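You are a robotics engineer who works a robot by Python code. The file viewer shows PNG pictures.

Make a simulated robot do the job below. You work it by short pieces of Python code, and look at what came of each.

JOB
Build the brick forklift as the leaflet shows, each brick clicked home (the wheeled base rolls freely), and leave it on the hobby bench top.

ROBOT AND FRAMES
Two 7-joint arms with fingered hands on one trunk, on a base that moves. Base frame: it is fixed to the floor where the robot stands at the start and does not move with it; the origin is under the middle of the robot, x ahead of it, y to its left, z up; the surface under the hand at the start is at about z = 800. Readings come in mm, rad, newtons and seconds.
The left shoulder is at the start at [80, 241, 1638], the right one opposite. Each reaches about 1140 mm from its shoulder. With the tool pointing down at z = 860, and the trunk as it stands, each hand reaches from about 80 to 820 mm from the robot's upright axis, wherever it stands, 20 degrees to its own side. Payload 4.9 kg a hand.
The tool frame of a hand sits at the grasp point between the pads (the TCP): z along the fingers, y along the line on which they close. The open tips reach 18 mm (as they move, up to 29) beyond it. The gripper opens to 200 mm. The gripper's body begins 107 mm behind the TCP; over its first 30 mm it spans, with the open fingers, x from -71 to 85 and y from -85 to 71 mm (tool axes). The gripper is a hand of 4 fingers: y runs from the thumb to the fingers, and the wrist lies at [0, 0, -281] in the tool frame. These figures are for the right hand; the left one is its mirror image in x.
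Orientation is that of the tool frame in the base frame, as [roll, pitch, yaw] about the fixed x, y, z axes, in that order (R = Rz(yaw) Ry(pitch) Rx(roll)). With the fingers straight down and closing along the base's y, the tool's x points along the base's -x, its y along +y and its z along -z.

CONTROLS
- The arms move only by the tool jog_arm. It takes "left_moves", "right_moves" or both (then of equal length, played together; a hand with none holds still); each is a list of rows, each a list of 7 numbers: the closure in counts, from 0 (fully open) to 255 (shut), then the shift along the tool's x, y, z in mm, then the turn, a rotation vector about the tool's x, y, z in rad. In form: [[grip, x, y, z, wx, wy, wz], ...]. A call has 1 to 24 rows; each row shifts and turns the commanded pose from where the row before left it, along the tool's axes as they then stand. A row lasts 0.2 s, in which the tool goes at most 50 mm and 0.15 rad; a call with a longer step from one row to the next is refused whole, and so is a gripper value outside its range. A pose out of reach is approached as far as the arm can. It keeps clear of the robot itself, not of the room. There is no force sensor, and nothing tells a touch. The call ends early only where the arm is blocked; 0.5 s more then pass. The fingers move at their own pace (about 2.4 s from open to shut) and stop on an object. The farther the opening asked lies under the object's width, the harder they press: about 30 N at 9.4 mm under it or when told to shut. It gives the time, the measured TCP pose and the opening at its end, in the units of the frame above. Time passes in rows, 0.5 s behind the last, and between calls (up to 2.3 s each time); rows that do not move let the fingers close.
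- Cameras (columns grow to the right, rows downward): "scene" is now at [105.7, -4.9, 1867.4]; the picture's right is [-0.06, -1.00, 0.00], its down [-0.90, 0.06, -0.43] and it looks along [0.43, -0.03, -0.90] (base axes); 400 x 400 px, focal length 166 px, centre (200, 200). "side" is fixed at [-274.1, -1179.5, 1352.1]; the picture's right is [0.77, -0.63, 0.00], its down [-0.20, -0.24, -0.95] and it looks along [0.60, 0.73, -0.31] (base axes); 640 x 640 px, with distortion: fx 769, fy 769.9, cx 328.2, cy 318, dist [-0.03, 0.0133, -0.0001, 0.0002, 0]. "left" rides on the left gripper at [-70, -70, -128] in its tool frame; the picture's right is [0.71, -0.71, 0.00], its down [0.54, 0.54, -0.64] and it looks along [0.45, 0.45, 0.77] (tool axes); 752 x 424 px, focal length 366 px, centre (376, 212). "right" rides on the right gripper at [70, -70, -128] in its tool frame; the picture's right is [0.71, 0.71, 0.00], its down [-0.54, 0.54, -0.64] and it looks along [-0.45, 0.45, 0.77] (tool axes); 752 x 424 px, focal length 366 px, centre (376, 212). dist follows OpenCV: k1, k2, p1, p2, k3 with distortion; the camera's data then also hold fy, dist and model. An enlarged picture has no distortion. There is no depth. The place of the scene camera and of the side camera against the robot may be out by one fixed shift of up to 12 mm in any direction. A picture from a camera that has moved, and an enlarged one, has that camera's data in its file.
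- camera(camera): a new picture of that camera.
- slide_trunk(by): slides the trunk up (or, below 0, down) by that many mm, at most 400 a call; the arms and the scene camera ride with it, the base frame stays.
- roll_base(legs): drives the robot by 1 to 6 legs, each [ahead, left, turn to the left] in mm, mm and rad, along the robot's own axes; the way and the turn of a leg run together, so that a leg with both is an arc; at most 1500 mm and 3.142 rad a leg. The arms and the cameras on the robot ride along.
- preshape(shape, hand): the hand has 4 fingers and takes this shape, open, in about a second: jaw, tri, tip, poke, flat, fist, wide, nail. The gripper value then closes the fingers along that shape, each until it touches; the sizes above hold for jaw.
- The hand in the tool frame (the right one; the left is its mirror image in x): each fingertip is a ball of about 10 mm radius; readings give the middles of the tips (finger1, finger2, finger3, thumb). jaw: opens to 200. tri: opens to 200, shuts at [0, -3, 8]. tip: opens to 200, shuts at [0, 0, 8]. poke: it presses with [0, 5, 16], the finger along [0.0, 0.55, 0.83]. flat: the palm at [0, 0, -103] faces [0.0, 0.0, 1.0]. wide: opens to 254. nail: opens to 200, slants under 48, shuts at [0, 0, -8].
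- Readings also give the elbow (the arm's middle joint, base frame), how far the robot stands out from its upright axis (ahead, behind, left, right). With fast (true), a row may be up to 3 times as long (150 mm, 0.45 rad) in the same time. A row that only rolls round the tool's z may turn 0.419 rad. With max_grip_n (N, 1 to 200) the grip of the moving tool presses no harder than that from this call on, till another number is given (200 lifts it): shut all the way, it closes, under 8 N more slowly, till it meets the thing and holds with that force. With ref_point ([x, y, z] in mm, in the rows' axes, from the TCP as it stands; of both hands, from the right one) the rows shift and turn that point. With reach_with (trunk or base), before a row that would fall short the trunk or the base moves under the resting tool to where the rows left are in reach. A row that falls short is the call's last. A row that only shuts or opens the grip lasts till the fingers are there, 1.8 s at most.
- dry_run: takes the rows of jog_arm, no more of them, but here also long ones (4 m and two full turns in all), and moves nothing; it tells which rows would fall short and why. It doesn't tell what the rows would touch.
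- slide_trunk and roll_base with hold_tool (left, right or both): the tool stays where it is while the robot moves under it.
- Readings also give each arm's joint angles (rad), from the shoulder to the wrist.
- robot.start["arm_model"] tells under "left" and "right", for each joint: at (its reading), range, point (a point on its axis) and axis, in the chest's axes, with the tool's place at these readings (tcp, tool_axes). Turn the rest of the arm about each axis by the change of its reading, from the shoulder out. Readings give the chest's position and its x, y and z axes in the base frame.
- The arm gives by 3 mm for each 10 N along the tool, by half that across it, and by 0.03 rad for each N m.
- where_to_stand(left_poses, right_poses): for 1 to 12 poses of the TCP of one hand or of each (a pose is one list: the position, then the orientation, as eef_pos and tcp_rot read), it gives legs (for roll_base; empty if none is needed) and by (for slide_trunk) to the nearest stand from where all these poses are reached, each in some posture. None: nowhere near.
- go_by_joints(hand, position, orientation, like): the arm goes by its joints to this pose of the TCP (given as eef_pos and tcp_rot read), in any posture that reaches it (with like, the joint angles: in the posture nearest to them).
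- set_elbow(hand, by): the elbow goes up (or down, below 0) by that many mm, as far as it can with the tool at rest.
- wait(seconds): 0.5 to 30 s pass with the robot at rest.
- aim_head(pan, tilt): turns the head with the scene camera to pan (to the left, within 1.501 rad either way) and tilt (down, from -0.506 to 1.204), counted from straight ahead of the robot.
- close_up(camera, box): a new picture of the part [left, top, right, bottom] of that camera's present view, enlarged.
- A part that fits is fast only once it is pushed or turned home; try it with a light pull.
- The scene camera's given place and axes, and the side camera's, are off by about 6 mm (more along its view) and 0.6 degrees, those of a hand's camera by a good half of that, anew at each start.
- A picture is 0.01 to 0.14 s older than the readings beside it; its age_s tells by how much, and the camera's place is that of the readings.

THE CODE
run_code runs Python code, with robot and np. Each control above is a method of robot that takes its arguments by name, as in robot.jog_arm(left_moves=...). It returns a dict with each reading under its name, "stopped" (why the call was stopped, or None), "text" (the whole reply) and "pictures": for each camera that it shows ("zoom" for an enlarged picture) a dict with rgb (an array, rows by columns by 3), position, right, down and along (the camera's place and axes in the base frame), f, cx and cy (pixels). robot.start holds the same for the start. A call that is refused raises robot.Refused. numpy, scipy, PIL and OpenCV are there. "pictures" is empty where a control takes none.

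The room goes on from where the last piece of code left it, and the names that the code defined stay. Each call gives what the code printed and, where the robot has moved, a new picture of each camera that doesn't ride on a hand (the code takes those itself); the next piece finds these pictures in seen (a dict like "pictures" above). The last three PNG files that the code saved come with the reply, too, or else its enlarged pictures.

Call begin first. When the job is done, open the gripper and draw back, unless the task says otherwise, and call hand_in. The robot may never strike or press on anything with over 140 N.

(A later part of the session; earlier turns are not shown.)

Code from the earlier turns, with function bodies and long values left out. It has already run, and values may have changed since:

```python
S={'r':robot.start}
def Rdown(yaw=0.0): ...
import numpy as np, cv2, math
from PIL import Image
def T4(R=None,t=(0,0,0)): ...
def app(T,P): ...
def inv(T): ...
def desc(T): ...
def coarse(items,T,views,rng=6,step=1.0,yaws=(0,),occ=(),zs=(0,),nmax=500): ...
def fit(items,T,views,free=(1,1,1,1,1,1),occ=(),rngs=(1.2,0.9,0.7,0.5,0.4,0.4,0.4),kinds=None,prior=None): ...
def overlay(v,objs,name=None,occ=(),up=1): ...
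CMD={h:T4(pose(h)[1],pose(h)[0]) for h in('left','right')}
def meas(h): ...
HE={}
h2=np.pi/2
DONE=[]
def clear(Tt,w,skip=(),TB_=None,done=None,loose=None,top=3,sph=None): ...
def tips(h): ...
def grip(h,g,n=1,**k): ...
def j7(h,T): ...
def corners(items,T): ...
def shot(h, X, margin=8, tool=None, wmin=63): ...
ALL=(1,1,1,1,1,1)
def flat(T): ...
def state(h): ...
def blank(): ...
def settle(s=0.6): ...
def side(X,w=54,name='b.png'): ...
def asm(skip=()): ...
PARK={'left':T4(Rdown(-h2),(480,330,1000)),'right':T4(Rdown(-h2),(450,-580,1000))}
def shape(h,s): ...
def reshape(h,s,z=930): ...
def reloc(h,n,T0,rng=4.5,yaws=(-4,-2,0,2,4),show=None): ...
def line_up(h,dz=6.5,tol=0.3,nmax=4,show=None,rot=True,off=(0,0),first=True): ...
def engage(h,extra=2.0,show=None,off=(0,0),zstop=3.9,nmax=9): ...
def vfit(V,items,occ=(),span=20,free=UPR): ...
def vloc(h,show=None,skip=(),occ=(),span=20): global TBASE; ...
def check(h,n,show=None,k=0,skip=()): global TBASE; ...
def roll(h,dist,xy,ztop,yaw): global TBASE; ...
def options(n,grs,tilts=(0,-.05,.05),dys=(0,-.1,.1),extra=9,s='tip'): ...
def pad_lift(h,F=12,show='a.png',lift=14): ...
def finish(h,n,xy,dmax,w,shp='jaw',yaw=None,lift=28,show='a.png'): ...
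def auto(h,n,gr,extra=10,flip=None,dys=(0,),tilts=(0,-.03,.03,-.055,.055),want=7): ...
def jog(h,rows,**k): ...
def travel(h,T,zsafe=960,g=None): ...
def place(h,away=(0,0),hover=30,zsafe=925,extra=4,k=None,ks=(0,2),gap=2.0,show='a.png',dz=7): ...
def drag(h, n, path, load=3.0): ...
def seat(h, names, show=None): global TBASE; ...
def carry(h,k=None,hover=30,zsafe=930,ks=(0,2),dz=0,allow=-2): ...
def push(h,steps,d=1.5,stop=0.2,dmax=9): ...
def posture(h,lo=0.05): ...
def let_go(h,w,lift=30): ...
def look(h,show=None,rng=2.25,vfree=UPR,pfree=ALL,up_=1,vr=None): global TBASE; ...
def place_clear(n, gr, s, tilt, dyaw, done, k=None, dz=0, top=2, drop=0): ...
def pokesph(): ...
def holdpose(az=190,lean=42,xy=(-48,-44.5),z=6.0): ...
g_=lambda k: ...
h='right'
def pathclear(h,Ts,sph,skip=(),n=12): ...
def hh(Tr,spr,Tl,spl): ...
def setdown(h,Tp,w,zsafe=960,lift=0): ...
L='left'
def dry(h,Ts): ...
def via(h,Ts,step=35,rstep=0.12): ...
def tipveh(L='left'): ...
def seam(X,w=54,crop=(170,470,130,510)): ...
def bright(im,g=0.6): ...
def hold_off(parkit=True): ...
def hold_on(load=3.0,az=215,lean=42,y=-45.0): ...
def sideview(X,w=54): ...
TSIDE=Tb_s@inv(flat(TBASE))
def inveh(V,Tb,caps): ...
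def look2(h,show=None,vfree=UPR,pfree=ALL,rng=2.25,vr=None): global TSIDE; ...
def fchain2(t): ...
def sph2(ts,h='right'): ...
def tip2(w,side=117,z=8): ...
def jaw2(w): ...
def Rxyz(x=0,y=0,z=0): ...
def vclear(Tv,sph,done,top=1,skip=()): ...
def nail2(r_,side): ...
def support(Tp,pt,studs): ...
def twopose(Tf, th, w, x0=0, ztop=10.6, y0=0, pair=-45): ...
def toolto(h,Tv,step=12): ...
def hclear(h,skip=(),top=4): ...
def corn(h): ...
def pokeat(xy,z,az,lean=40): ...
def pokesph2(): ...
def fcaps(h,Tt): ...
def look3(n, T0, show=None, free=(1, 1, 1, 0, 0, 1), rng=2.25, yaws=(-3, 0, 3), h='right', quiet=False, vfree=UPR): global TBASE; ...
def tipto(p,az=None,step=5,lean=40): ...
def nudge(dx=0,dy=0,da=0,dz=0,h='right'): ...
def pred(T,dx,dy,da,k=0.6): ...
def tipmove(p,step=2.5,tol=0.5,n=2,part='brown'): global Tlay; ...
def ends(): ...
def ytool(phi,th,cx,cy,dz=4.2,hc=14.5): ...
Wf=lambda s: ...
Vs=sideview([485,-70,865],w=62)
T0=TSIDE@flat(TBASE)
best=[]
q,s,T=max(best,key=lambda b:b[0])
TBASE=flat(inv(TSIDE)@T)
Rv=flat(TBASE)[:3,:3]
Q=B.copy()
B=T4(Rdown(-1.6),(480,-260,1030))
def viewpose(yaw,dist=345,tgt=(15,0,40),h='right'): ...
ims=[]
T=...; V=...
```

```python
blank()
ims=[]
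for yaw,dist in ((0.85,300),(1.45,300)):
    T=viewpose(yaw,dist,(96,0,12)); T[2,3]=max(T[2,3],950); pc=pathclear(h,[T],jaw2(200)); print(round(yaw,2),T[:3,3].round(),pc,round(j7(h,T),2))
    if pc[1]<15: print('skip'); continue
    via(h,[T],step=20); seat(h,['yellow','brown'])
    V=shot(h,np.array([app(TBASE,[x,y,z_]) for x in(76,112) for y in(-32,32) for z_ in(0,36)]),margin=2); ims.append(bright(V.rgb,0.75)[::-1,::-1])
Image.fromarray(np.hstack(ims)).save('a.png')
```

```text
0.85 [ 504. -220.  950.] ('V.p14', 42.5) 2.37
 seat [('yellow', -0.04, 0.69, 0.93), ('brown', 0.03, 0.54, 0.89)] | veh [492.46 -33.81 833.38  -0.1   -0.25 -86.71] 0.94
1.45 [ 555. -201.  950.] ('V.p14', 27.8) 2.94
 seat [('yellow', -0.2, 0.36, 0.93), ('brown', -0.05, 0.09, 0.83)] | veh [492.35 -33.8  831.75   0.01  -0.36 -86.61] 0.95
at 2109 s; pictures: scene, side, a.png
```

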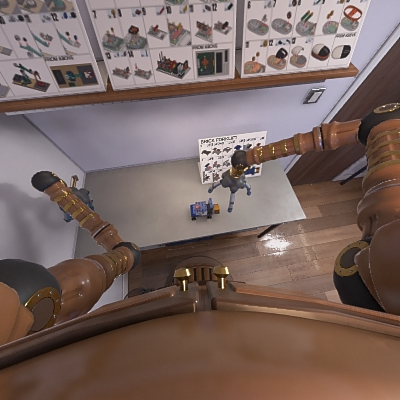

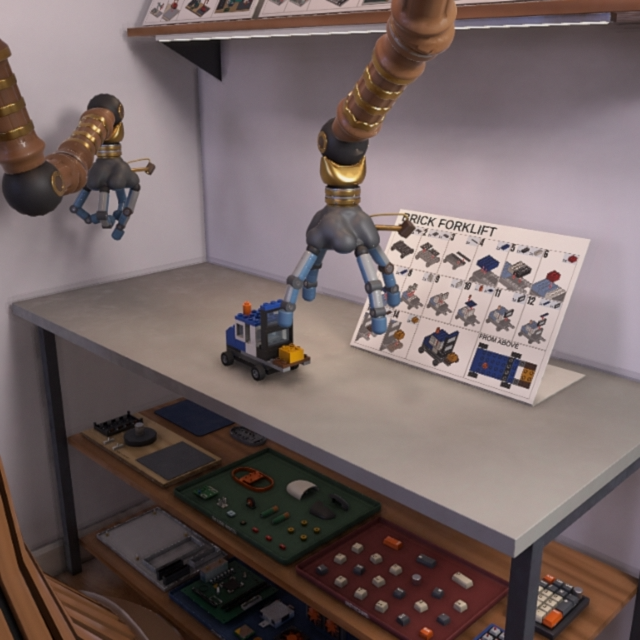

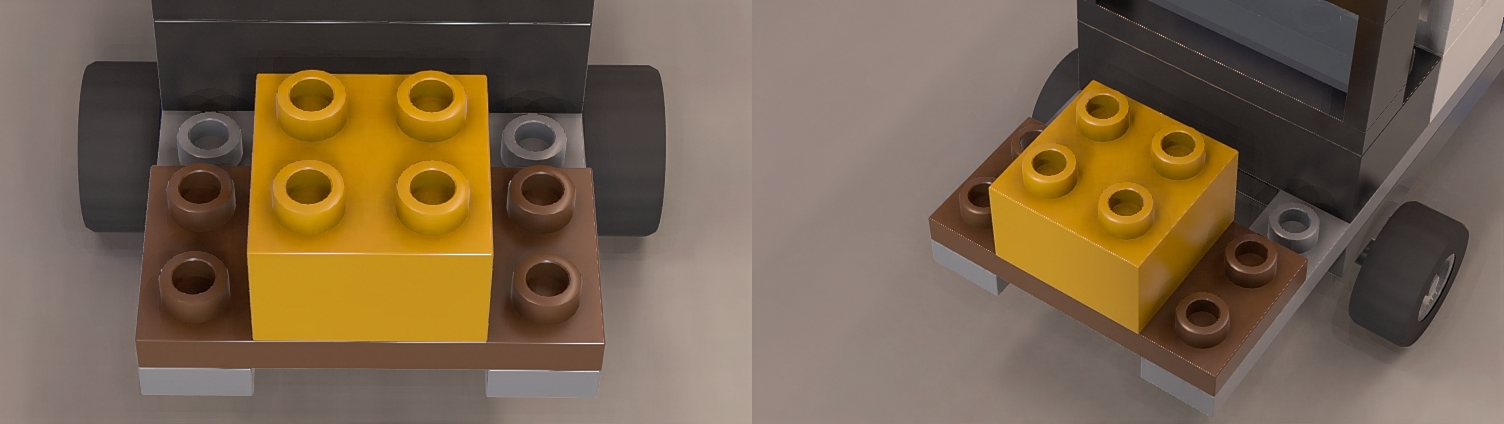

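```python
blank()
A=T4(None,(-20,-30,70))@CMD[h]; B=T4(Rdown(0.0),(450,-380,1040)); C_=T4(Rdown(-h2),(400,-520,1040))
print(pathclear(h,[A,B,C_],jaw2(200))); via(h,[A,B,C_])
via(L,[T4(Rdown(0.88),(420,450,1000))]); shape(L,'jaw'); grip(L,0,1)
z0=side([492,-55,872],w=58,name=None); settle(8); z1=side([492,-55,872],w=58,name=None)
g0,g1_=[cv2.cvtColor(z['rgb'],cv2.COLOR_RGB2GRAY).astype(np.float32) for z in (z0,z1)]; print('shift px over 8 s',np.round(cv2.phaseCorrelate(g0,g1_)[0],2))
Image.fromarray(bright(z1['rgb'],0.7)).save('b.png')
Image.fromarray(np.hstack([robot.start['pictures']['side']['rgb'],robot.camera(camera='side')['pictures']['side']['rgb']])).save('a.png')
print(S['r']['left_opening'],S['r']['right_opening'],len(DONE),DONE)
```

```text
('V.p14', 26.1)
shift px over 8 s [-0.01  0.01]
200.1 198.9 20 ['p34', 'p24', 'g1', 'g2', 'bl2', 'bl1', 'white', 'black', 'red', 'slope', 'wa', 'wb', 'w4', 'roof', 'orange', 'k1', 'k2', 'p14', 'brown', 'yellow']
at 2130 s; pictures: scene, side, b.png, a.png
```

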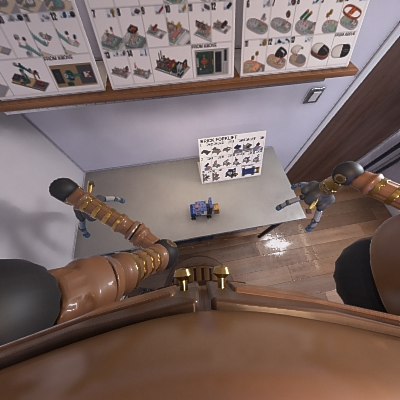

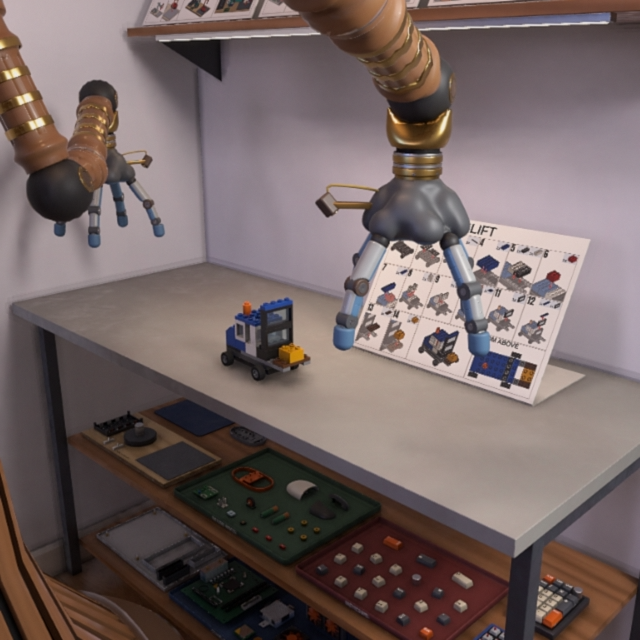

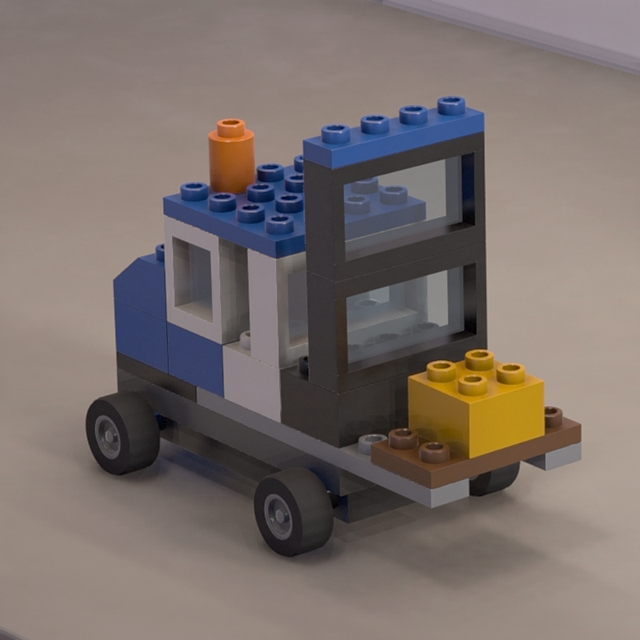

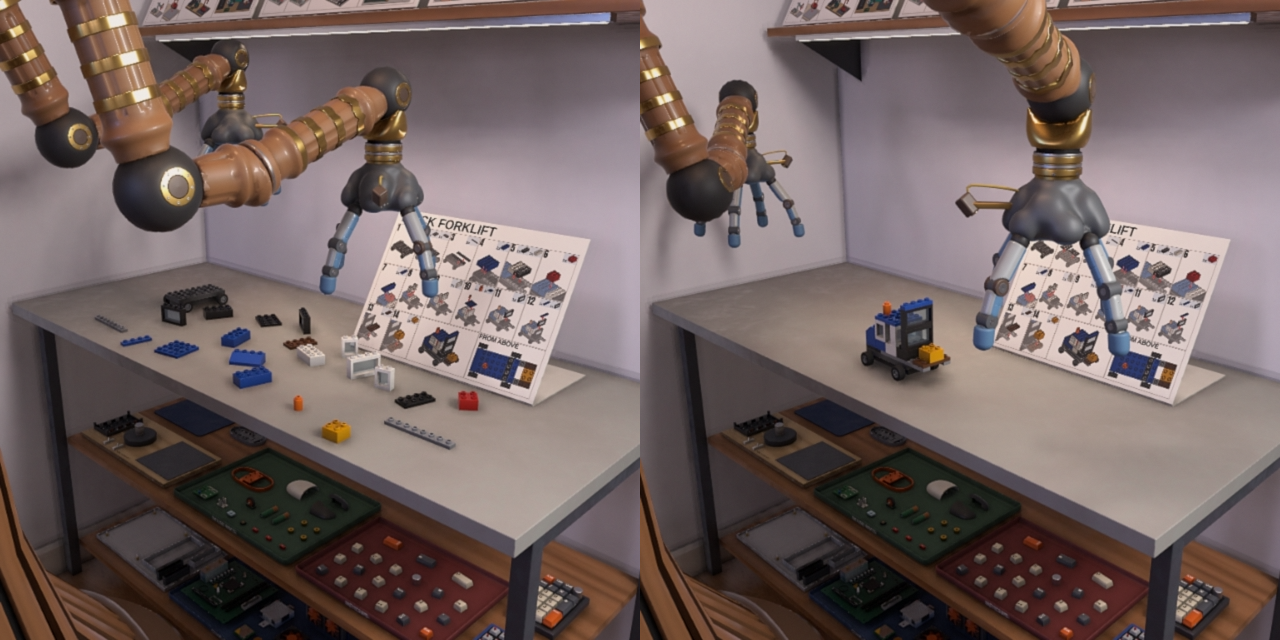

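Request:
hand_in()

```text
Handed in.
```

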